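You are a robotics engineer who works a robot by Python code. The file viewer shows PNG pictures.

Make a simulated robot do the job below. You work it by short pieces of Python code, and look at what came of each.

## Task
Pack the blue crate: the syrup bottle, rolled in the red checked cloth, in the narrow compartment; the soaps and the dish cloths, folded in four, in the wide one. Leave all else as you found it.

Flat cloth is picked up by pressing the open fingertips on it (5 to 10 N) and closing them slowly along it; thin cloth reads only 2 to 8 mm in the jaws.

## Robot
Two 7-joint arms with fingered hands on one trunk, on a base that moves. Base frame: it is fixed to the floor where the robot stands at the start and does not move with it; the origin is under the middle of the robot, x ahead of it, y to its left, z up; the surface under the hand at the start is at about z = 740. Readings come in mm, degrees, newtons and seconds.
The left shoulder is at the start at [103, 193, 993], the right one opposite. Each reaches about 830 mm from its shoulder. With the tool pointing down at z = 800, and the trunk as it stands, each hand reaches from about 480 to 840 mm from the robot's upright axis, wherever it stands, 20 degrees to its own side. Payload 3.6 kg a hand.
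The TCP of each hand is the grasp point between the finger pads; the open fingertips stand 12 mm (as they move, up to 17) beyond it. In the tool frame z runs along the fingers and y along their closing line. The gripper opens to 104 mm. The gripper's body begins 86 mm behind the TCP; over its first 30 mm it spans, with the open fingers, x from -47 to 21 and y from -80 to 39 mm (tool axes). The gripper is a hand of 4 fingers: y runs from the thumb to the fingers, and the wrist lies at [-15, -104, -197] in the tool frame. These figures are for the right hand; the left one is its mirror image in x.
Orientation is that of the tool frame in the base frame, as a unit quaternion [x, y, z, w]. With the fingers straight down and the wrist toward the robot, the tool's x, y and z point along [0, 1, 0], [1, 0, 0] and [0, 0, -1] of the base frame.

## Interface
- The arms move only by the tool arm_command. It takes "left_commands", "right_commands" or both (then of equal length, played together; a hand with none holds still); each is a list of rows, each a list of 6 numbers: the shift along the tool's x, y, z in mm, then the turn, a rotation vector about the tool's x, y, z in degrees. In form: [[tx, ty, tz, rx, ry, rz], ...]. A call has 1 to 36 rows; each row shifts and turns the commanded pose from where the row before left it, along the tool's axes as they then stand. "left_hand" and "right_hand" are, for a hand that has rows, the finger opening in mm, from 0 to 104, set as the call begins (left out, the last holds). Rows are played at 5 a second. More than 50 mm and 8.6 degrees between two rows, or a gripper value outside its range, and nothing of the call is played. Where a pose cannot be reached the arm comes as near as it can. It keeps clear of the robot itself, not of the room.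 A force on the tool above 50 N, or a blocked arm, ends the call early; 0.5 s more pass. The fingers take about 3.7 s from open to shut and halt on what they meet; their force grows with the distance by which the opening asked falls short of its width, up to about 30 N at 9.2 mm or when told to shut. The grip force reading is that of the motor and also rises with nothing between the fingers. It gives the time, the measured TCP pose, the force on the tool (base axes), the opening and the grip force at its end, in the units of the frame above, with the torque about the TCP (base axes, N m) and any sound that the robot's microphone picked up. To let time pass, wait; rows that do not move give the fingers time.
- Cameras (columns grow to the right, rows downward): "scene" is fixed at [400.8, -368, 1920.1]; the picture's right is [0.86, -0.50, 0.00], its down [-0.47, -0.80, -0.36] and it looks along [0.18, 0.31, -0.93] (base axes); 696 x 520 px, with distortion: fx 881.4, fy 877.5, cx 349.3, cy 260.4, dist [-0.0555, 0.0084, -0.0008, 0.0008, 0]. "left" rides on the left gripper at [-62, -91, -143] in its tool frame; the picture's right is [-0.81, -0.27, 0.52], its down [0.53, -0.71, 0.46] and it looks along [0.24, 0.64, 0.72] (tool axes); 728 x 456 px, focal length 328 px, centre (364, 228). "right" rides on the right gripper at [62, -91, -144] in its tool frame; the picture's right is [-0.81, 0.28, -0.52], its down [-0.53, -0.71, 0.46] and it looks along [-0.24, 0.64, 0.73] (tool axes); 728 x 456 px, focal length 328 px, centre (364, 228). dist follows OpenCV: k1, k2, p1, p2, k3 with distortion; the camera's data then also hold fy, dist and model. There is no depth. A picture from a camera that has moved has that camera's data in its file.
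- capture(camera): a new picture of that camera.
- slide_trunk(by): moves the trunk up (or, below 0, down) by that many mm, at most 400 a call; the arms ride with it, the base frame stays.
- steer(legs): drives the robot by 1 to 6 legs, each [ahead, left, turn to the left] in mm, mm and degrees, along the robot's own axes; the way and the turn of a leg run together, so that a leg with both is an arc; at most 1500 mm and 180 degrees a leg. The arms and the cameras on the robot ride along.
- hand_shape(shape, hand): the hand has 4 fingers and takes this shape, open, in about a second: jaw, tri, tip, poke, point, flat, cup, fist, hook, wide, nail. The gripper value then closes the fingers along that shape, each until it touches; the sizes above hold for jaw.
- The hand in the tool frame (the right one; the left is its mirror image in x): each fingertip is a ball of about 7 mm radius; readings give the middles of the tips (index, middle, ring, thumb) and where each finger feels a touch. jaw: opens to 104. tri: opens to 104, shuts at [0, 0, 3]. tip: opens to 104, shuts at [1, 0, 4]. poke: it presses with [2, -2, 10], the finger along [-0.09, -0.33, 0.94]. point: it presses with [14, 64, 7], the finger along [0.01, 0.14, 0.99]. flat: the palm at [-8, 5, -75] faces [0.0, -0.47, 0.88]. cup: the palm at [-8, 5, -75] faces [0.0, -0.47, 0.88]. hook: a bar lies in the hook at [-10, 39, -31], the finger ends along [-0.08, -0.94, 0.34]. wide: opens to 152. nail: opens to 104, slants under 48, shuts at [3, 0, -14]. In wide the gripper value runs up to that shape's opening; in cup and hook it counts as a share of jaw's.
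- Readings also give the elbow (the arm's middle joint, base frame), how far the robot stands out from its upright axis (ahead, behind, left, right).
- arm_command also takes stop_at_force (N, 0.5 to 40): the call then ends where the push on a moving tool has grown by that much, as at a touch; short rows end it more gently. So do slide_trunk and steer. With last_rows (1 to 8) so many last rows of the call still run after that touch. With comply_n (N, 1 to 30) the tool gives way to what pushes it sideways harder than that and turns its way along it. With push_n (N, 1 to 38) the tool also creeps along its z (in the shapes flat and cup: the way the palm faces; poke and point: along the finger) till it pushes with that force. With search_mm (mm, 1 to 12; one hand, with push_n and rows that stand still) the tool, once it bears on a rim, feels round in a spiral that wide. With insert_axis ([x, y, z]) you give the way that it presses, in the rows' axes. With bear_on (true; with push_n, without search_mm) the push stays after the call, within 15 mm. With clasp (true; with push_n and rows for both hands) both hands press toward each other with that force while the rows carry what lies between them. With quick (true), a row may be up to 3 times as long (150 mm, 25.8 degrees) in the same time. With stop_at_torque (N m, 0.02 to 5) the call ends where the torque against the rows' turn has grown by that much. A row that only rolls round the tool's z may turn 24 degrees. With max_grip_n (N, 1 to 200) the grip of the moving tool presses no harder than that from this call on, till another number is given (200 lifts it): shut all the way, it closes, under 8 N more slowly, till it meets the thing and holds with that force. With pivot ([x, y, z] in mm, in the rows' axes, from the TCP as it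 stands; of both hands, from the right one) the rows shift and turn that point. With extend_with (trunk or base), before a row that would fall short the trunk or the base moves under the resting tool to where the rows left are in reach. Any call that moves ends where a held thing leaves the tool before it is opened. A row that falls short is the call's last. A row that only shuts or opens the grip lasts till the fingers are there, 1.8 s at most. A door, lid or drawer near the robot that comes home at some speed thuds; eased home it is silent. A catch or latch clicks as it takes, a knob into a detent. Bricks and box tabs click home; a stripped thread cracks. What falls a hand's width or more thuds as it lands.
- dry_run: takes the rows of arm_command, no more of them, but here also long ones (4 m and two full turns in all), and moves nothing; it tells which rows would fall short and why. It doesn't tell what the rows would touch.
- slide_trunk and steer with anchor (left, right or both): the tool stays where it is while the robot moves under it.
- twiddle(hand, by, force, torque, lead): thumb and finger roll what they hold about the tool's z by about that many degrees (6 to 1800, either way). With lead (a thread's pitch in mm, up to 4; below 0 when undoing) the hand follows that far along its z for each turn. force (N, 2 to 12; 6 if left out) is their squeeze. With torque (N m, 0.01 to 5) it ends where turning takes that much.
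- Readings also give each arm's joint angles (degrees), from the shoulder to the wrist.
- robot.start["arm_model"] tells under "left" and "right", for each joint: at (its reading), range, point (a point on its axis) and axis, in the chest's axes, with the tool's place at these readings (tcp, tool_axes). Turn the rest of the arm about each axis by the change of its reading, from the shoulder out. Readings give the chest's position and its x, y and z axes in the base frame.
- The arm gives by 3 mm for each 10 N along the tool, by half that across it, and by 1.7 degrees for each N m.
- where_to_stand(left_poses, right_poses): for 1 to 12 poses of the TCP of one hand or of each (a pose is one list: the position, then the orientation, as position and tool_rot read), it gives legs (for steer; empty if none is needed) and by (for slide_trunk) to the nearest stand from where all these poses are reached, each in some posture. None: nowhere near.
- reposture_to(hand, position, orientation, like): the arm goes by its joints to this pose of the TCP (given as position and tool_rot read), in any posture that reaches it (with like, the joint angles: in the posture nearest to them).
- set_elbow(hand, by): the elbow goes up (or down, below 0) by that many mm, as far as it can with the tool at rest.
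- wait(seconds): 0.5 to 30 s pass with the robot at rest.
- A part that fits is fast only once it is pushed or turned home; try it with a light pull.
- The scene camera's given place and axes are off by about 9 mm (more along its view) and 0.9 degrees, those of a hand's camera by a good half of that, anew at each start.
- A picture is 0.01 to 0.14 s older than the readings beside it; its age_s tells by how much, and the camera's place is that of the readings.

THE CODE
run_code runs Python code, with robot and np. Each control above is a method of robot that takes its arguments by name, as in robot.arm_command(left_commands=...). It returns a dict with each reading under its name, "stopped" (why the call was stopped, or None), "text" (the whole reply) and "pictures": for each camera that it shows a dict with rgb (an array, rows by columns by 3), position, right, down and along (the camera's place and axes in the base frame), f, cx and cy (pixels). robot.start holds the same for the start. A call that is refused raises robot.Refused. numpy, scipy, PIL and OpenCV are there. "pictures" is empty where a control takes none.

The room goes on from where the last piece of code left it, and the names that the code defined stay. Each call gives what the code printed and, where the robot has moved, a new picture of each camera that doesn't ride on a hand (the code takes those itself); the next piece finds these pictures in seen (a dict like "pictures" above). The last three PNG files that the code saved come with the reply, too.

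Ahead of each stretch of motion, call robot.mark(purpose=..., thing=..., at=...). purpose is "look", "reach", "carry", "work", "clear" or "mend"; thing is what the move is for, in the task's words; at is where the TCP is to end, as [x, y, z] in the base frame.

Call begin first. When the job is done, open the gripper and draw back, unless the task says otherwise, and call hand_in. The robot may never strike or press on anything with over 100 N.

Request:
begin()

```text
The code runs in /workdir/runs/start0.
time: 0.0
left_position: [576.4, 72.1, 953.5]
left_tool_rot: [0.707, 0.707, 0.0, 0.0]
left_wrist_force: [0.0, 0.0, 0.0]
left_ft_torque: [0.0, 0.0, 0.0]
left_opening: 103.7
left_grip_force: 0.1
left_shape: jaw
left_fingertips: [[-5.7, 57.9, 2.8], [10.4, 59.3, 3.8], [28.3, 60.0, 0.4], [0.3, -59.5, 2.1]]
left_joint angles: [136.2, 32.6, -70.5, 104.2, 67.0, -98.3, 65.8]
left_elbow: [377.0, 338.0, 1041.0]
right_position: [476.6, -310.7, 1014.5]
right_tool_rot: [0.707, 0.707, 0.0, 0.0]
right_wrist_force: [0.0, 0.0, 0.0]
right_ft_torque: [0.0, 0.0, 0.0]
right_opening: 103.7
right_grip_force: 0.0
right_shape: jaw
right_fingertips: [[6.3, 57.6, 2.6], [-10.5, 59.1, 4.2], [-27.5, 59.0, -0.2], [0.2, -59.3, 1.8]]
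right_joint angles: [40.3, 118.1, 23.8, 115.1, 105.7, -67.9, 36.1]
right_elbow: [124.0, -462.0, 1151.0]
trunk travel left (down, up): [-221.0, 315.0]
robot x, y, heading: [0.2, 1.3, 0.1]
stands out: [650.0, 300.0, 410.0, 540.0]
chest position: [87.2, -0.0, 1005.3]
chest axes: [[0.7848, 0.0, -0.6198], [0.0, 1.0, 0.0], [0.6198, 0.0, 0.7848]]
at 0 s; pictures: scene
```

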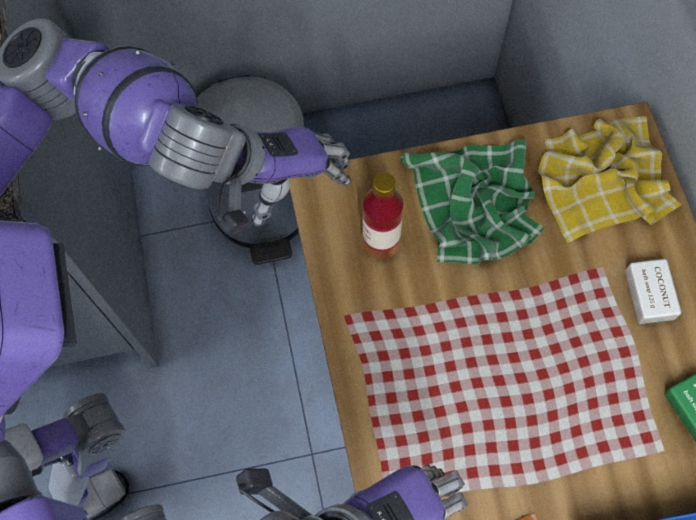

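```python
from PIL import Image
import numpy as np, json
print(robot.start.keys())
pics={}
for c in ['scene','left','right']:
    r=robot.capture(camera=c)
    p=r['pictures'][c]
    pics[c]=p
    print(c,{k:v for k,v in p.items() if k!='rgb'})
    im=Image.fromarray(p['rgb'])
    im.resize((im.width*2,im.height*2),Image.LANCZOS).save(f'{c}0.png')
print(robot.start['arm_model'])
```

```text
dict_keys(['stopped', 'text', 'time', 'left_position', 'left_tool_rot', 'left_wrist_force', 'left_ft_torque', 'left_opening', 'left_grip_force', 'left_shape', 'left_fingertips', 'left_joint angles', 'left_elbow', 'right_position', 'right_tool_rot', 'right_wrist_force', 'right_ft_torque', 'right_opening', 'right_grip_force', 'right_shape', 'right_fingertips', 'right_joint angles', 'right_elbow', 'trunk travel left (down, up)', 'robot x, y, heading', 'stands out', 'chest position', 'chest axes', 'pictures', 'arm_model'])
scene {'position': array([ 400.8, -368. , 1920.1]), 'right': array([ 0.8633, -0.5047,  0.    ]), 'down': array([-0.4706, -0.8049, -0.3613]), 'along': array([ 0.1824,  0.3119, -0.9324]), 'f': 881.4, 'cx': 349.3, 'cy': 260.4, 'fy': 877.5, 'dist': array([-0.0555,  0.0084, -0.0008,  0.0008,  0.    ]), 'model': 'radial', 'age_s': 0.107}
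left {'position': array([ 485.7,   10.1, 1096.9]), 'right': array([-0.2749, -0.8105, -0.5173]), 'down': array([-0.713 ,  0.5327, -0.456 ]), 'along': array([ 0.6451,  0.2434, -0.7242]), 'f': 327.5, 'cx': 364.0, 'cy': 228.0, 'age_s': 0.096}
right {'position': array([ 385.7, -248.6, 1159.1]), 'right': array([ 0.2756, -0.811 ,  0.5161]), 'down': array([-0.7134, -0.5324, -0.4557]), 'along': array([ 0.6444, -0.2426, -0.7252]), 'f': 327.5, 'cx': 364.0, 'cy': 228.0, 'age_s': 0.116}
{'left': {'at': [136.22, 32.6, -70.49, 104.24, 67.05, -98.26, 65.79], 'range': [[-66.0, 170.0], [-23.0, 147.0], [-147.0, 147.0], [2.0, 144.0], [-164.0, 164.0], [-115.0, 115.0], [-172.0, 172.0]], 'point': [[20.0, 124.6, 0.0], [20.0, 192.6, 0.0], [74.6, 243.0, 56.9], [205.1, 337.5, 207.2], [219.0, 263.9, 268.3], [211.8, 87.2, 352.5], [265.0, 87.2, 338.5]], 'axis': [[0.0, -1.0, 0.0], [-0.722, 0.0, 0.6918], [-0.5829, -0.5387, -0.6083], [0.8051, -0.2814, -0.5222], [0.0366, 0.9022, -0.4297], [-0.2312, -0.4107, -0.882], [-0.9674, 0.0006, 0.2533]], 'slides': [False, False, False, False, False, False, False], 'tcp': [416.0, 72.1, 262.5], 'tool_axes': [[0.0004, 1.0, -0.0007], [0.7845, 0.0001, 0.6201], [0.6201, -0.0008, -0.7845]]}, 'right': {'at': [40.26, 118.13, 23.78, 115.08, 105.74, -67.94, 36.06], 'range': [[-66.0, 170.0], [-23.0, 147.0], [-147.0, 147.0], [2.0, 144.0], [-164.0, 164.0], [-115.0, 115.0], [-172.0, 172.0]], 'point': [[20.0, -124.6, 0.0], [20.0, -192.6, 0.0], [-8.5, -275.2, 33.7], [-61.4, -462.2, 137.4], [-12.6, -432.8, 215.5], [95.7, -325.9, 338.7], [148.9, -325.9, 324.7]], 'axis': [[0.0, -1.0, 0.0], [-0.7631, 0.0, -0.6463], [-0.3047, -0.8819, 0.3597], [-0.8293, 0.4314, 0.3552], [0.5534, 0.546, 0.629], [0.1505, -0.8083, 0.5693], [0.9671, 0.0008, -0.2544]], 'slides': [False, False, False, False,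 False, False, False], 'tcp': [299.9, -310.7, 248.5], 'tool_axes': [[-0.0009, 1.0, 0.0], [0.7852, 0.0007, 0.6192], [0.6192, 0.0005, -0.7852]]}}
at 0 s; pictures: scene0.png, left0.png, right0.png
```

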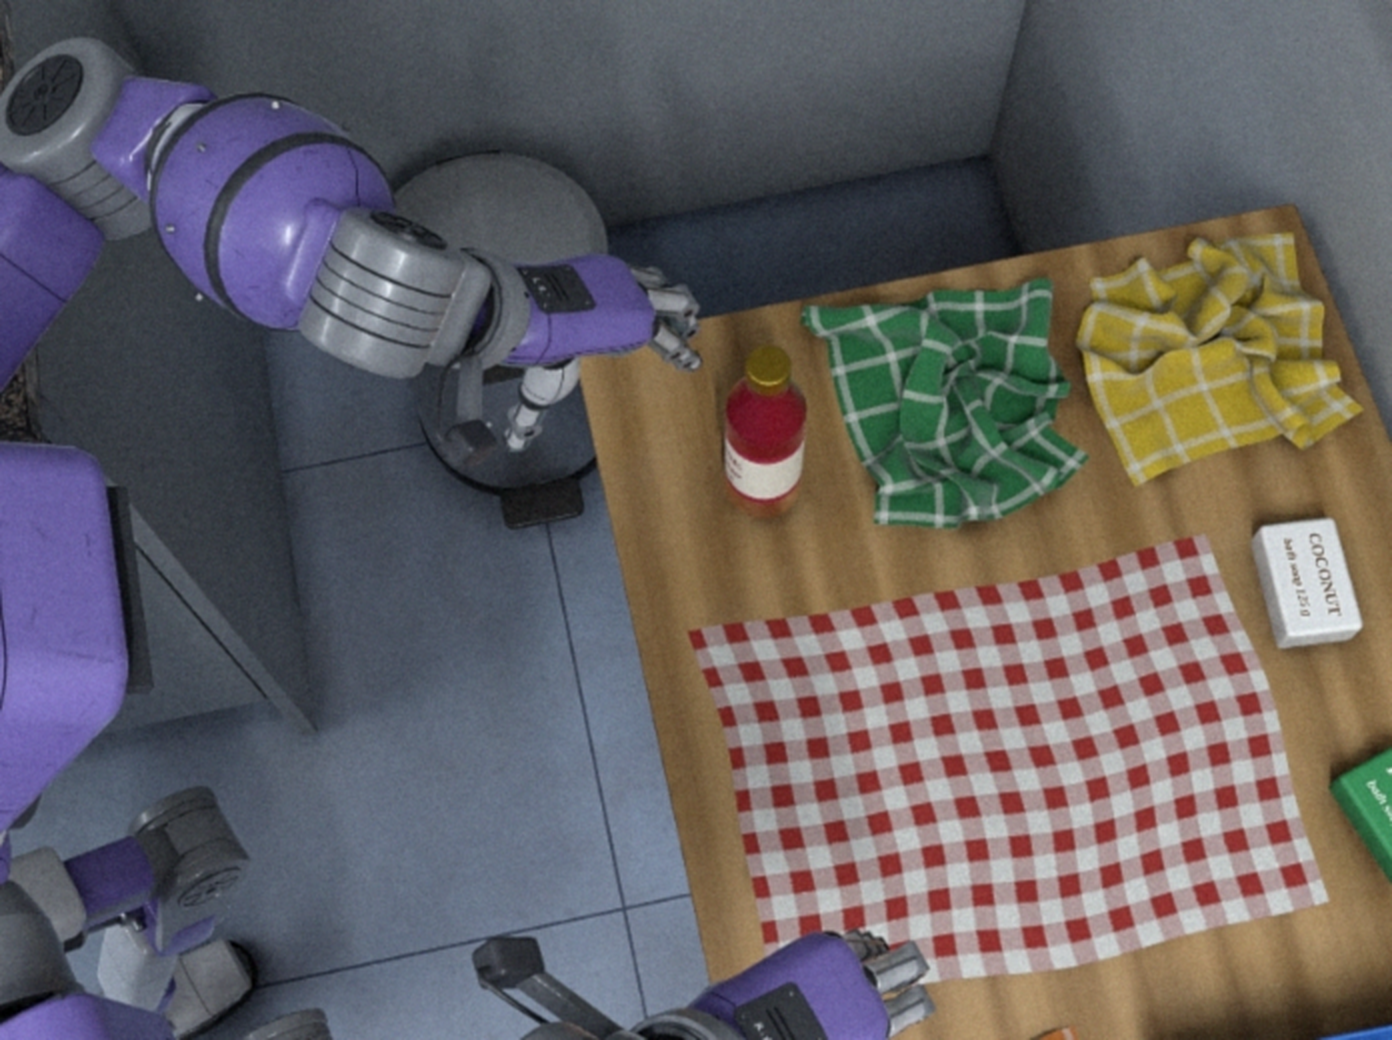

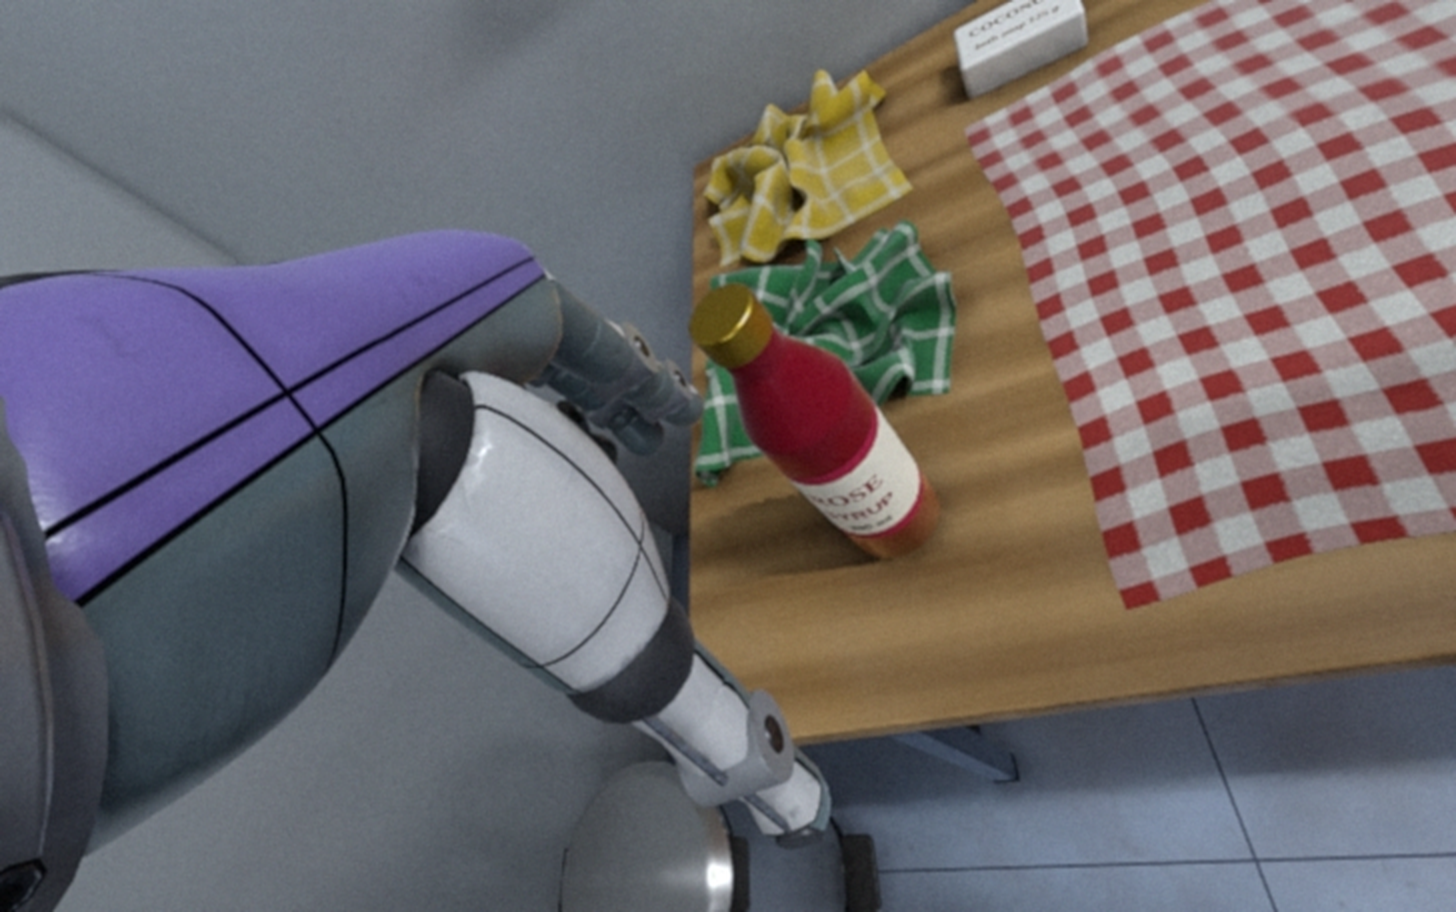

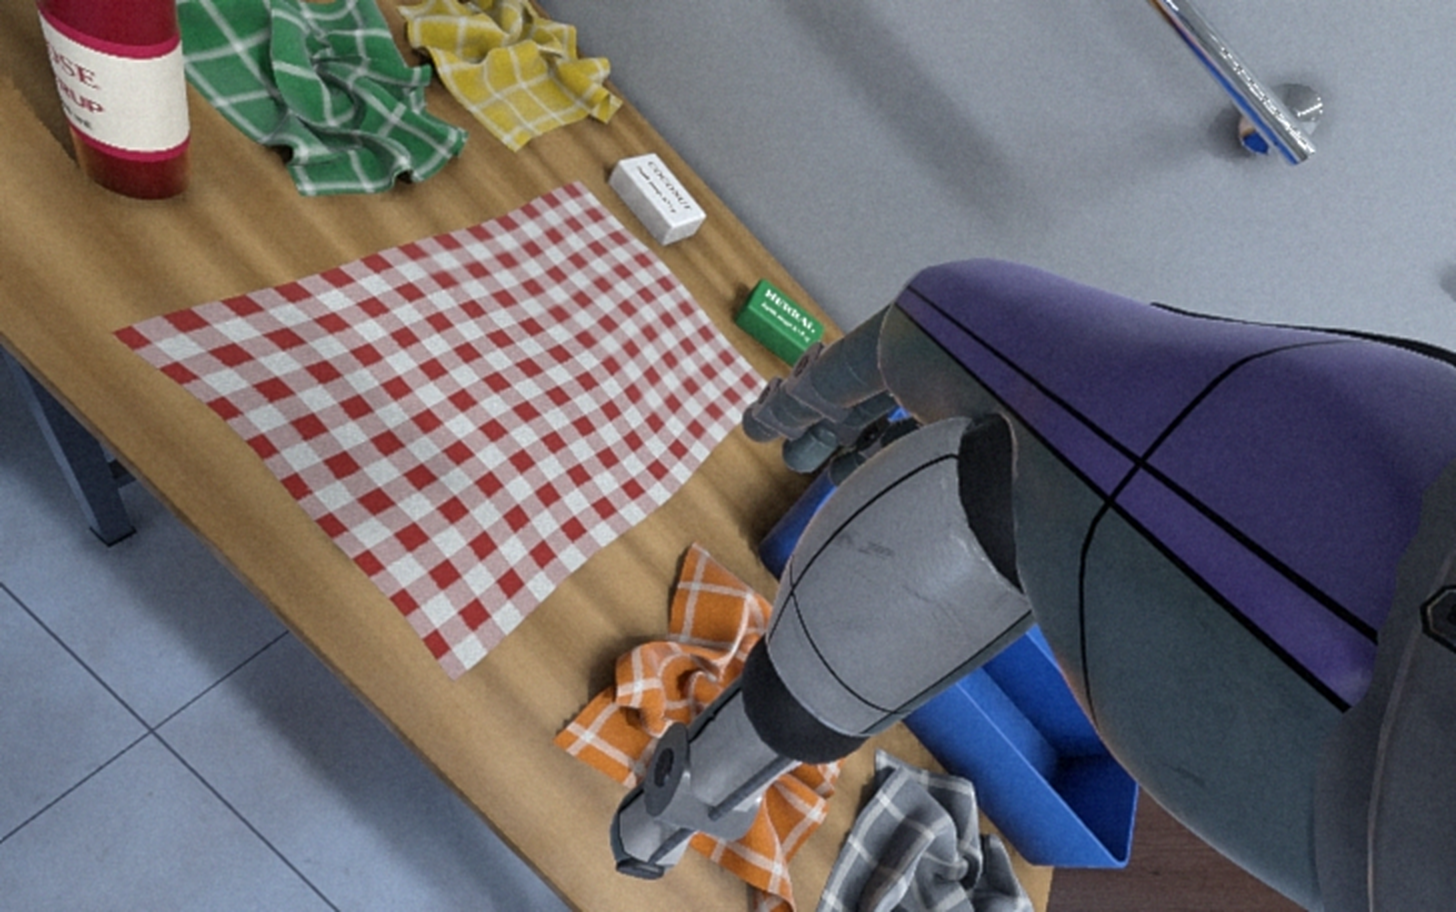

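```python
import cv2
from scipy.spatial.transform import Rotation as R, Slerp
def camR(p): return np.array([p['right'],p['down'],p['along']],float)
def Kof(p): return np.array([[p['f'],0,p['cx']],[0,p.get('fy',p['f']),p['cy']],[0,0,1.]])
def ray(p,u,v):
    d=p.get('dist',None)
    if d is not None:
        x=cv2.undistortPoints(np.array([[[u,v]]],float),Kof(p),np.array(d,float))[0,0]
    else: x=np.array([(u-p['cx'])/p['f'],(v-p['cy'])/p.get('fy',p['f'])])
    r=camR(p).T@np.array([x[0],x[1],1.]); return r/np.linalg.norm(r)
def hit(p,u,v,z=740):
    r=ray(p,u,v); o=np.array(p['position'],float); return o+r*(z-o[2])/r[2]
def proj(p,P):
    P=np.atleast_2d(np.array(P,float)); c=(P-p['position'])@camR(p).T
    x=c[:,0]/c[:,2]; y=c[:,1]/c[:,2]
    d=p.get('dist',None)
    if d is not None:
        r2=x*x+y*y; k=1+d[0]*r2+d[1]*r2*r2+d[4]*r2**3
        x,y=x*k+2*d[2]*x*y+d[3]*(r2+2*x*x), y*k+d[2]*(r2+2*y*y)+2*d[3]*x*y
    u=p['f']*x+p['cx']; v=p.get('fy',p['f'])*y+p['cy']
    u[c[:,2]<=0]=-1e4
    return np.stack([u,v],1)
def tri(obs):
    A=np.zeros((3,3));b=np.zeros(3)
    for p,u,v in obs:
        r=ray(p,u,v);M=np.eye(3)-np.outer(r,r);A+=M;b+=M@p['position']
    X=np.linalg.solve(A,b)
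    return X,[np.round(proj(p,X)[0]-[u,v],1) for p,u,v in obs]
def ortho(p,x0,x1,y0,y1,z=740,s=1.0,grid=50,name=None,marks=[]):
    # image: up = +x, left = +y
    H=int((x1-x0)*s);W=int((y1-y0)*s)
    xs=x1-(np.arange(H)+.5)/s; ys=y1-(np.arange(W)+.5)/s
    X,Y=np.meshgrid(xs,ys,indexing='ij')
    uv=proj(p,np.stack([X.ravel(),Y.ravel(),np.full(X.size,z)],1)).astype(np.float32)
    im=cv2.remap(p['rgb'],uv[:,0].reshape(H,W),uv[:,1].reshape(H,W),cv2.INTER_CUBIC)
    im=np.ascontiguousarray(im)
    if grid:
        ov=im.copy()
        for x in range(int(np.ceil(x0/grid))*grid,int(x1)+1,grid):
            r=int((x1-x)*s); cv2.line(ov,(0,r),(W,r),(0,255,255),1); cv2.putText(im,str(x),(2,r-2),0,0.45,(255,255,0),1);cv2.putText(ov,str(x),(2,r-2),0,0.45,(255,255,0),1)
        for y in range(int(np.ceil(y0/grid))*grid,int(y1)+1,grid):
            c=int((y1-y)*s); cv2.line(ov,(c,0),(c,H),(0,255,255),1); cv2.putText(im,str(y),(c+2,12),0,0.45,(255,255,0),1);cv2.putText(ov,str(y),(c+2,12),0,0.45,(255,255,0),1)
        im=cv2.addWeighted(im,0.7,ov,0.3,0)
    for m in marks:
        cv2.drawMarker(im,(int((y1-m[1])*s),int((x1-m[0])*s)),(255,0,255),cv2.MARKER_CROSS,10,1)
    if name: Image.fromarray(im).save(name)
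    return im
ortho(pics['scene'],300,1300,-900,300,s=1.1,name='o_s.png')
ortho(pics['right'],200,1300,-1000,300,s=1.1,name='o_r.png')
ortho(pics['left'],300,1300,-900,300,s=1.1,name='o_l.png')
S,L,Rr=pics['scene'],pics['left'],pics['right']
print(tri([(S,689/2,631/2),(L,1126/2,609/2),(Rr,113/2,333/2)]))
print(tri([(S,1203/2,535/2),(L,965/2,129/2),(Rr,580/2,180/2)]))
print(tri([(S,769/2,364/2),(L,722/2,315/2)]))
```

```text
(array([580.07537   , -31.03135824, 745.60924974]), [array([-6.1, -6.2]), array([ 3.9, -0.3]), array([11.7,  3.4])])
(array([ 938.24370142, -153.86158629,  750.39031819]), [array([-3.3, -9. ]), array([ 3.7, -0.6]), array([3.5, 3.6])])
(array([685.65677848,  37.27920149, 937.60583025]), [array([-1.9, -6. ]), array([10.1, -1.9])])
at 0 s; pictures: o_s.png, o_r.png, o_l.png
```

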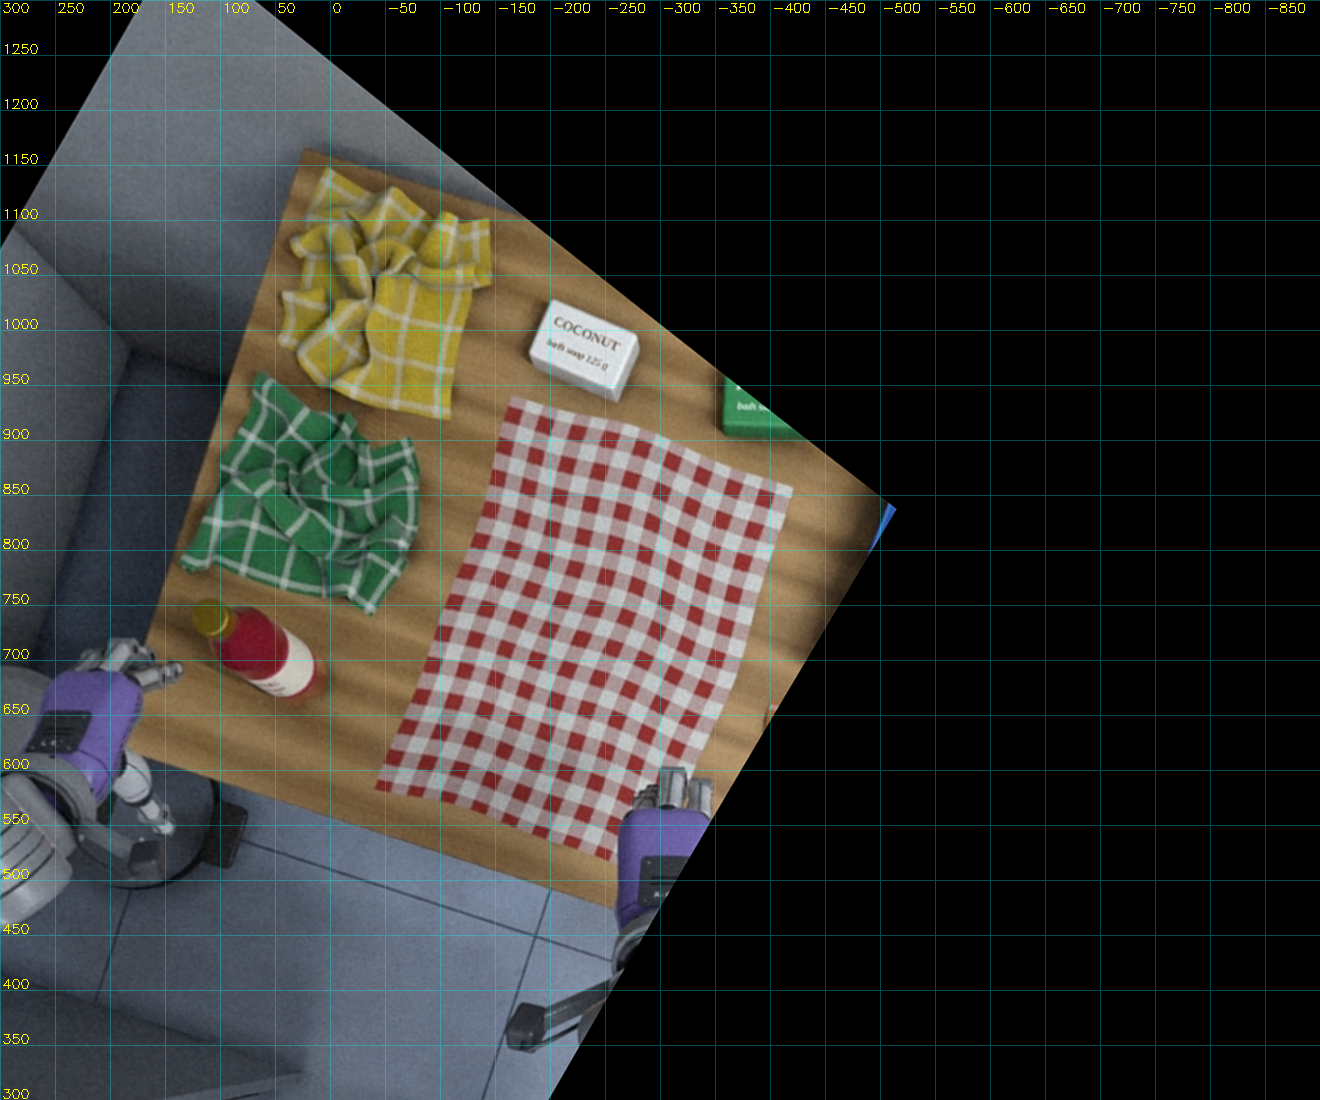

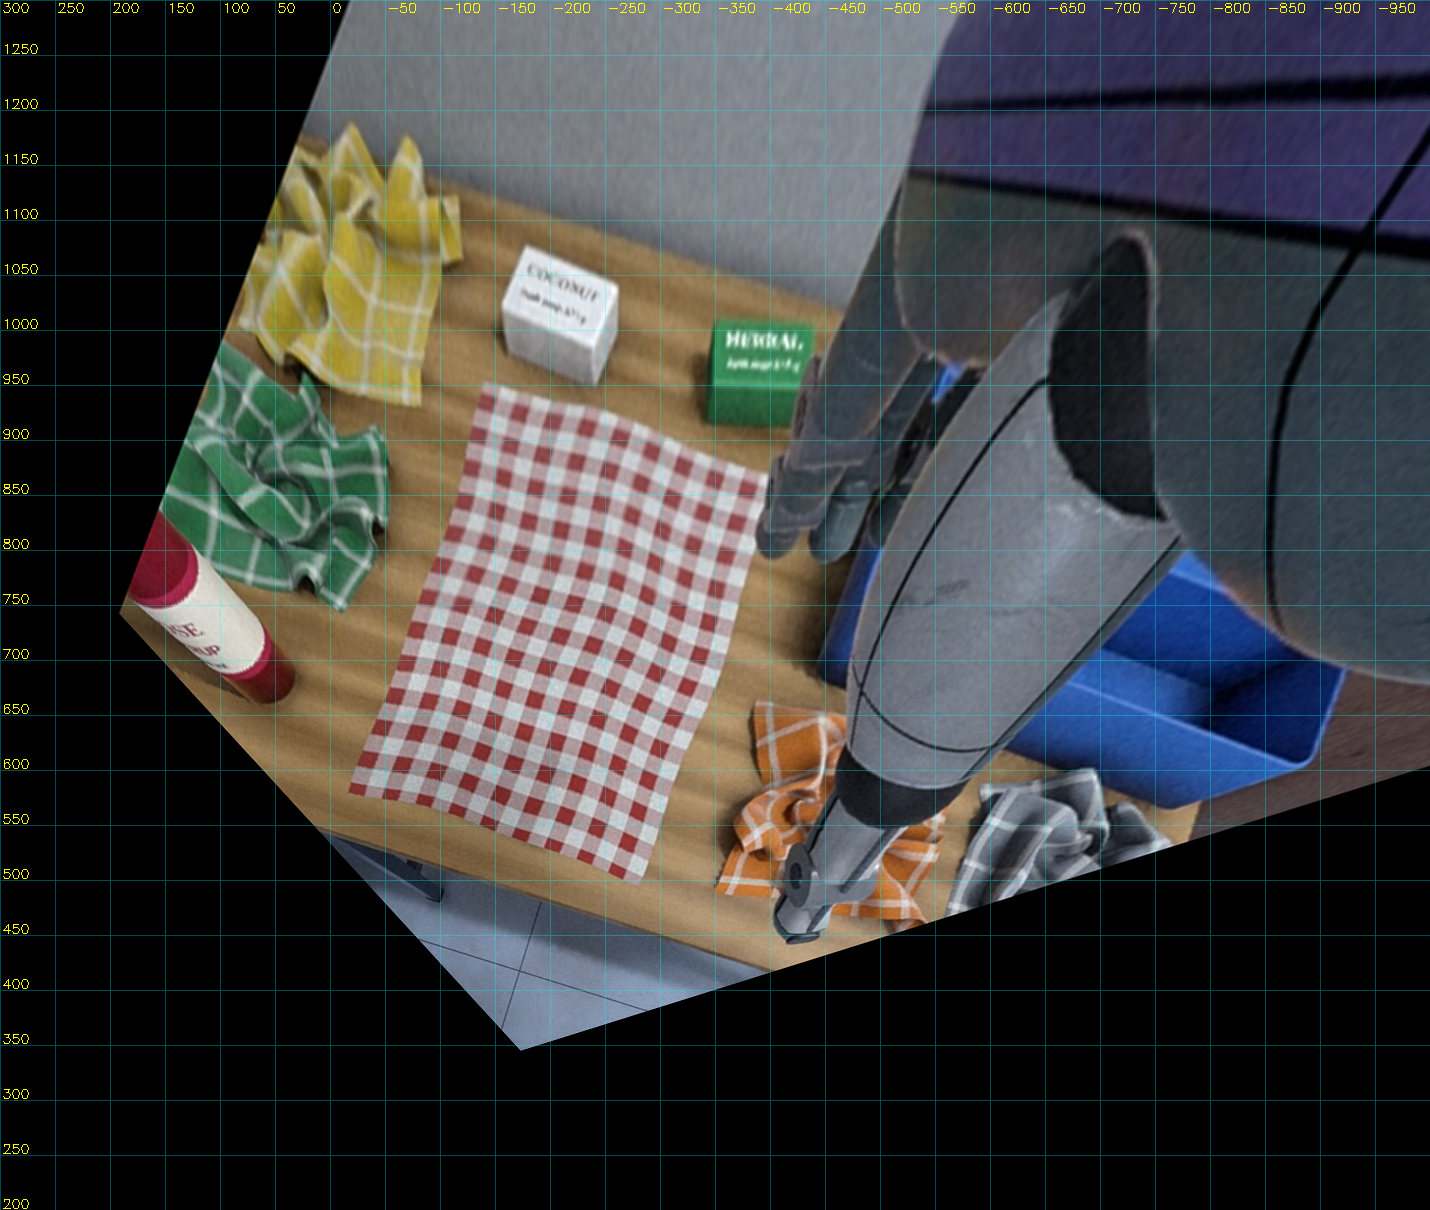

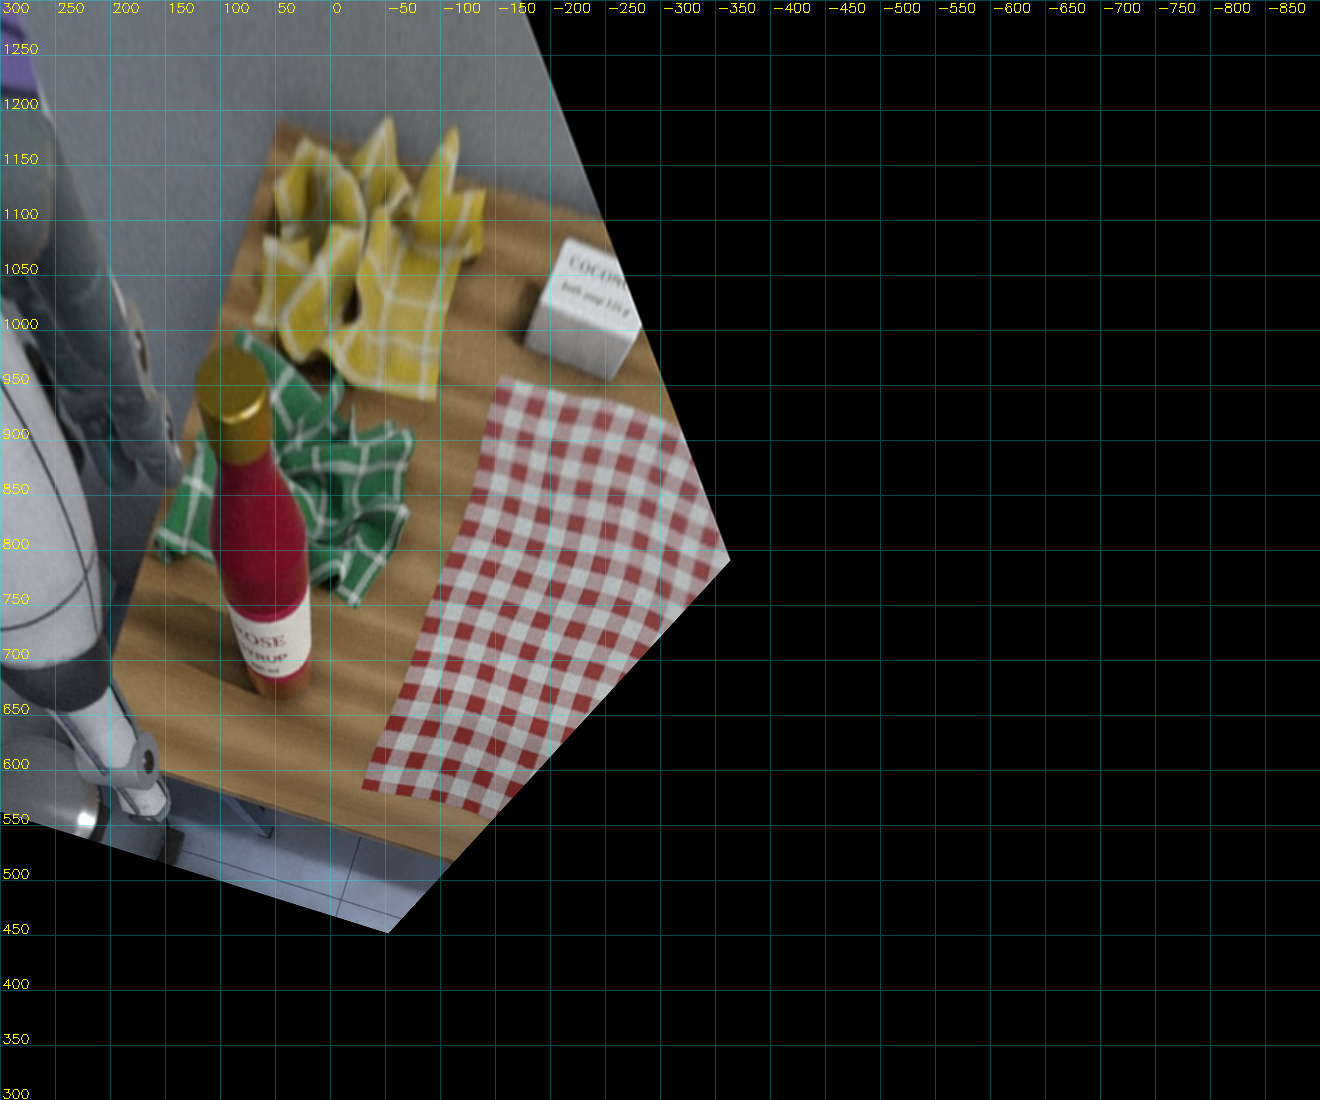

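```python
np.set_printoptions(precision=1,suppress=True,linewidth=160)
a=hit(S,581/2,365/2);b=hit(S,708/2,978/2); print('front edge',a,b,np.degrees(np.arctan2(*(a-b)[1::-1]))-90)
a=hit(L,800/2,745/2);b=hit(L,1450/2,658/2); print('front edge L',a,b,np.degrees(np.arctan2(*(a-b)[1::-1]))-90)
a=hit(Rr,5/2,345/2);b=hit(Rr,570/2,908/2); print('front edge R',a,b,np.degrees(np.arctan2(*(a-b)[1::-1]))-90)
TH=np.radians(-17.0)
U=np.array([np.cos(TH),np.sin(TH),0]);V=np.array([-np.sin(TH),np.cos(TH),0]);Z=np.array([0,0,1.])
RT=np.stack([U,V,Z],1)
def T(P): return np.array(P,float)@RT      # base->table
def B(P): return np.array(P,float)@RT.T    # table->base
for n,p,u,v,z in [('room corner',S,990,155,0),('wall floor',S,610,228,0),('counter corner floor',S,315,730,0),('counter floor 2',S,270,350,0),('counter top',S,45,440,900),('bin',S,540,520,0),
  ('table BL',S,1295,204,740),('table FL',S,581,365,740),('table R edge',Rr,1050,900,740),('crate near right bottom',Rr,1030,865,740),('crate near left bottom',Rr,760,550,740),
  ('cloth NL',S,689,631,740),('cloth FL',S,1203,535,740),('cloth FR',S,1327,901,740),('cloth NR',Rr,455,678,740),('leg foot',Rr,115,545,0)]:
    print(n,T(hit(p,u/2,v/2,z)))
for u,v in [(1300,155),(1155,0),(1255,135)]:
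    r=T(ray(Rr,u/2,v/2));o=T(Rr['position'])
    for uu in (1060,1130): print('rail',o+r*(uu-o[0])/r[0])
```

```text
front edge [619.1 178.7 740. ] [ 474.2 -254.7  740. ] -18.494736122760756
front edge L [594.8 151.6 740. ] [ 516.1 -110.7  740. ] -16.707100713596404
front edge R [544.4   7.1 740. ] [ 416.5 -397.8  740. ] -17.529662528523446
room corner [1139.5  892.7    0. ]
wall floor [645.2 898.7   0. ]
counter corner floor [185.6 342.4   0. ]
counter floor 2 [205.3 827.8   0. ]
counter top [189.3 299.7 900. ]
bin [482.1 533.    0. ]
table BL [1108.7  361.7  740. ]
table FL [539.8 351.9 740. ]
table R edge [ 751.1 -593.1  740. ]
crate near right bottom [ 761.5 -566.   740. ]
crate near left bottom [ 789.8 -223.8  740. ]
cloth NL [570.5 130.8 740. ]
cloth FL [946.3 116.  740. ]
cloth FR [ 941.6 -152.8  740. ]
cloth NR [ 556.4 -123.9  740. ]
leg foot [575.7 339.8   0. ]
rail [1060.  -270.1 1129.6]
rail [1130.  -286.6 1126.3]
rail [1060.  -123.6 1127.1]
rail [1130.  -123.5 1123.4]
rail [1060.  -240.1 1119.4]
rail [1130.  -253.2 1114.9]
at 0 s; pictures: none, as the robot has not moved
```

```python
from scipy.optimize import least_squares
AM=robot.start['arm_model']
st=dict(robot.start)
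def fk(h,q):
    m=AM[h]; Rm=np.eye(3); t=np.zeros(3); pts=[]
    for i in range(7):
        a=np.array(m['axis'][i]);a=a/np.linalg.norm(a);p=np.array(m['point'][i])
        pts.append(Rm@p+t)
        Ri=R.from_rotvec(a*np.radians(q[i]-m['at'][i])).as_matrix()
        t=Rm@(p-Ri@p)+t; Rm=Rm@Ri
    return Rm@np.array(m['tcp'])+t, Rm@np.array(m['tool_axes']).T, np.array(pts)
CH0=(np.array(st['chest position']),np.array(st['chest axes']).T)
def chest_at(ub,vb,dh=0):   # chest pose in the table frame for a stand
    Rz=R.from_euler('z',dh,degrees=True).as_matrix()
    return np.array([ub,vb,0])+Rz@CH0[0],Rz@CH0[1]
def ik(h,P,Rt,ch,q0=None,tries=6):
    m=AM[h]; lo,hi=np.array(m['range']).T
    Pc=ch[1].T@(np.array(P,float)-ch[0]); Rc=ch[1].T@Rt
    mid=(lo+hi)/2; half=(hi-lo)/2
    def f(q):
        p,r,_=fk(h,q)
        return np.r_[p-Pc,200*R.from_matrix(r@Rc.T).as_rotvec(),0.6*((q-mid)/half)**3]
    best=None; rng=np.random.default_rng(0)
    for k in range(tries):
        x0=np.array(q0 if (k==0 and q0 is not None) else (m['at'] if k<=1 else lo+(hi-lo)*rng.uniform(.2,.8,7)),float)
        s=least_squares(f,np.clip(x0,lo+1,hi-1),bounds=(lo,hi),max_nfev=60)
        if best is None or s.cost<best.cost: best=s
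        if np.linalg.norm(s.fun[:6])<0.7: best=s;break
    q=best.x; el=ch[0]+ch[1]@fk(h,q)[2][3]
    return round(float(np.linalg.norm(best.fun[:6])),1),q,el
R0=np.array([[0,1,0],[1,0,0],[0,0,-1.]]).T
def rot(ax,d): return R.from_rotvec(np.array(ax,float)/np.linalg.norm(ax)*np.radians(d)).as_matrix()
def ori(yaw=0,pitch=0,roll=0):
    # table frame. yaw about Z; pitch>0: fingers point along +tool y (forward); roll>0: fingers point to +tool x side(left)
    return rot([0,0,1],yaw)@rot([1,0,0],roll)@rot([0,1,0],-pitch)@R0
print(ori(0,30)[:,2],ori(0,0,30)[:,2])
for ub in (100,140,180):
    ch=chest_at(ub,0); print('ub',ub)
    for n,h,P,Rt in [('bottle','left',[645,238,825],ori(0,0,-90)),('bottle45','left',[645,238,825],ori(30,0,-90)),('lay','left',[720,15,770],ori()),
        ('pinchL','left',[585,105,752],ori()),('pinchL45','left',[585,105,752],ori(-45)),('pinchL90','left',[585,105,752],ori(-90)),
        ('pinchR','right',[580,-100,752],ori()),('pinchR45','right',[580,-100,752],ori(45)),('pinchR90','right',[580,-100,752],ori(90)),
        ('roll end','right',[945,0,775],ori(0,20)),('crate','right',[810,-400,780],ori()),('crate wide','right',[940,-400,780],ori(0,10))]:
        print(n,*ik(h,P,Rt,ch))
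```

```text
[ 0.5  0.  -0.9] [ 0.   0.5 -0.9]
ub 100
bottle 0.0 [ 44.2  43.2   5.2  93.4 124.7 -55.3  14.5] [255.  408.  771.3]
bottle45 0.0 [ 22.4  52.1   3.2 119.6  69.6  -5.5  71.4] [178.9 439.9 802. ]
lay 0.0 [120.3  24.1 -84.3  96.2  47.8 -81.6  73.2] [497.  293.7 954.6]
pinchL 0.0 [117.5  48.  -88.  133.7  43.7 -87.8  86.1] [429.5 404.9 950.8]
pinchL45 0.0 [100.6  56.8 -66.8 126.7  63.9 -63.9  23.2] [379.5 438.9 913.2]
pinchL90 0.0 [102.5  51.  -64.7 108.1  99.2 -70.  -39.8] [403.6 418.4 909.8]
pinchR 0.0 [-35.5 137.3  62.5 134.5  48.3 -73.9 101.9] [ 443.8 -385.  1048.7]
pinchR45 0.0 [-28.2 127.6  53.  127.8  64.2 -36.1  42.8] [ 401.3 -425.7 1060. ]
pinchR90 0.0 [-37.9 129.3  64.  109.4 121.9 -44.5 -49.3] [ 417.6 -417.4 1032.5]
roll end 3.5 [119.2 -12.  -67.   11.2  30.5 -35.1  40.9] [ 500.5 -101.4  956.7]
crate 0.0 [-34.6 131.8  51.7  59.5 109.  -37.9   6.9] [ 423.4 -409.8 1041.8]
crate wide 28.9 [122.   25.  -73.2  11.1  89.6 -36.8 -20.9] [ 496.6 -299.2  968.9]
ub 140
bottle 0.0 [ 85.1  82.9 -77.2 101.5  25.2  41.6 134.6] [296.2 498.6 951.7]
bottle45 0.0 [  9.7  53.1  10.6 126.   69.   -2.   72.1] [180.6 445.3 818.5]
lay 0.0 [122.3  26.8 -87.6 106.2  48.4 -84.5  80.6] [533.  307.4 963.8]
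pinchL 0.0 [119.2  49.  -91.4 141.8  42.9 -91.4  92.6] [466.6 409.  956.4]
pinchL45 0.0 [ 99.   60.6 -67.1 135.4  60.9 -64.7  29. ] [402.6 451.2 916.5]
pinchL90 0.0 [100.2  55.7 -64.2 117.9  97.6 -67.7 -34.8] [423.2 435.4 911. ]
pinchR 0.0 [-35.2 137.   61.6 142.5  46.5 -78.7 108. ] [ 482.5 -386.4 1049.6]
pinchR45 0.0 [-22.1 126.8  45.9 136.5  55.4 -36.1  53.9] [ 429.9 -430.  1075.6]
pinchR90 0.0 [-32.5 126.2  57.8 119.1 118.6 -39.8 -44.2] [ 440.9 -429.7 1045.5]
roll end 0.0 [112.5   4.1 -69.6  49.6  21.8 -54.   55.3] [ 547.  -187.5  917.6]
crate 0.0 [-26.6 124.8  45.2  74.3 100.4 -35.8  16.7] [ 428.2 -437.1 1057. ]
crate wide 0.6 [122.1  26.7 -66.1  11.5  85.1 -44.  -23.5] [ 533.2 -308.8  973.4]
ub 180
bottle 0.0 [ 57.9  88.7 -54.4 108.5  29.4  42.8 128.1] [309.1 504.  969.8]
bottle45 0.0 [ -4.6  54.7  18.  131.5  66.6   3.9  74.7] [185.3 452.4 847.3]
lay 0.0 [124.6  28.5 -90.8 115.2  49.  -87.3  88. ] [570.4 315.8 974. ]
pinchL 19.9 [  84.4   38.3  -55.2  144.    34.5 -115.    73.3] [481.4 367.2 824.7]
pinchL45 0.0 [ 97.3  64.  -67.4 143.8  57.5 -65.8  34.5] [426.6 461.2 919.5]
pinchL90 0.0 [ 97.8  60.1 -63.5 127.   95.6 -65.6 -30. ] [443.  450.  913.6]
pinchR 22.0 [ -66.   135.5   94.3  144.    46.4 -100.5   94.2] [ 518.9 -390.5  935. ]
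pinchR45 2.7 [118.6  64.7 -90.7 144.   56.9 -58.2  41.4] [ 440.1 -462.3  965.6]
pinchR90 0.0 [-24.3 125.   48.1 128.2 115.8 -33.7 -39.6] [ 466.3 -435.8 1066.2]
roll end 0.0 [109.9  11.  -71.   67.4  19.5 -63.2  61.4] [ 581.4 -225.1  903.4]
crate 0.0 [-17.4 119.   37.1  86.3  93.  -34.8  24.4] [ 433.7 -456.9 1067.5]
crate wide 0.0 [-30.3 146.9  17.6  51.   -8.7  17.9 151.4] [ 540.9 -355.6 1064. ]
at 0 s; pictures: none, as the robot has not moved
```

```python
LOG=[]; PICS=[]
def upd(r):
    for k,v in r.items():
        if k not in('pictures','text'): st[k]=v
    LOG.append({k:v for k,v in r.items() if k not in('pictures',)})
    return r
def pose(h): return T(st[h+'_position']), RT.T@R.from_quat(st[h+'_tool_rot']).as_matrix()
def chest(): return T(st['chest position']), RT.T@np.array(st['chest axes']).T
def show(hs=('left','right')):
    print('t',st['time'],'stopped',st['stopped'],'base',st.get('robot x, y, heading'),'chest',chest()[0])
    for h in hs:
        p,r=pose(h)
        print(' ',h,p,'z',np.round(r[:,2]*100),'y',np.round(r[:,1]*100),'F',T(st[h+'_wrist_force']),'open',st[h+'_opening'],'grip',st[h+'_grip_force'],'q',np.array(st[h+'_joint angles']),'elb',T(st[h+'_elbow']))
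def cap(c,name=None,k=2):
    r=robot.capture(camera=c); p=dict(r['pictures'][c]); p['cam']=c; p['t']=st['time']
    if c!='scene': p['tcp']=np.array(st[c+'_position']); p['rot']=R.from_quat(st[c+'_tool_rot']).as_matrix()
    PICS.append(p)
    if name:
        im=Image.fromarray(p['rgb']); im.resize((int(im.width*k),int(im.height*k)),Image.LANCZOS).save(name)
    return p
def mark(purpose,thing,at): robot.mark(purpose=purpose,thing=thing,at=[round(float(x),1) for x in B(at)])
for c in ('scene','left','right'): cap(c)
mark('reach','syrup bottle',[721,72,953])
r=upd(robot.steer(legs=[[0,0,-17.3],[145,0,0]])); print(r['text']); show()
S1=cap('scene');L1=cap('left','l.png');R1=cap('right','r.png')
```

```text
time: 2.6
left_position: [709.4, -144.0, 953.2]
left_tool_rot: [0.805, 0.593, 0.0, 0.0]
left_wrist_force: [0.1, 0.0, 0.1]
left_ft_torque: [0.0, 0.02, 0.0]
left_opening: 103.7
left_grip_force: 0.0
left_shape: jaw
left_fingertips: [[-5.7, 57.9, 2.8], [10.4, 59.3, 3.8], [28.3, 60.0, 0.4], [0.3, -59.5, 2.1]]
left_joint angles: [136.2, 32.6, -70.5, 104.2, 67.0, -98.3, 65.8]
left_elbow: [596.0, 169.0, 1041.0]
right_position: [501.1, -480.2, 1014.2]
right_tool_rot: [0.804, 0.594, -0.001, -0.001]
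right_wrist_force: [0.1, 0.0, -0.1]
right_ft_torque: [0.0, 0.0, -0.01]
right_opening: 103.7
right_grip_force: 0.1
right_shape: jaw
right_fingertips: [[6.3, 57.6, 2.6], [-10.5, 59.1, 4.2], [-27.5, 59.0, -0.2], [0.2, -59.3, 1.8]]
right_joint angles: [40.3, 118.1, 23.8, 115.1, 105.7, -67.9, 36.1]
right_elbow: [119.0, -520.9, 1151.0]
trunk travel left (down, up): [-221.0, 315.0]
robot x, y, heading: [133.6, -42.4, -17.4]
stands out: [650.0, 300.0, 410.0, 540.0]
chest position: [220.8, -68.4, 1005.3]
chest axes: [[0.7495, -0.2315, -0.6202], [0.2951, 0.9555, 0.0], [0.5926, -0.1831, 0.7844]]
t 2.6 stopped None base [133.6, -42.4, -17.4] chest [ 231.2   -0.9 1005.3]
  left [720.5  69.7 953.2] z [   0.    0. -100.] y [100.  -0.   0.] F [0.1 0.  0.1] open 103.7 grip 0.0 q [136.2  32.6 -70.5 104.2  67.  -98.3  65.8] elb [ 520.5  335.9 1041. ]
  right [ 619.6 -312.7 1014.2] z [  -0.   -0. -100.] y [100.  -0.  -0.] F [ 0.1  0.  -0.1] open 103.7 grip 0.1 q [ 40.3 118.1  23.8 115.1 105.7 -67.9  36.1] elb [ 266.1 -463.3 1151. ]
at 3 s; pictures: scene, l.png, r.png
```

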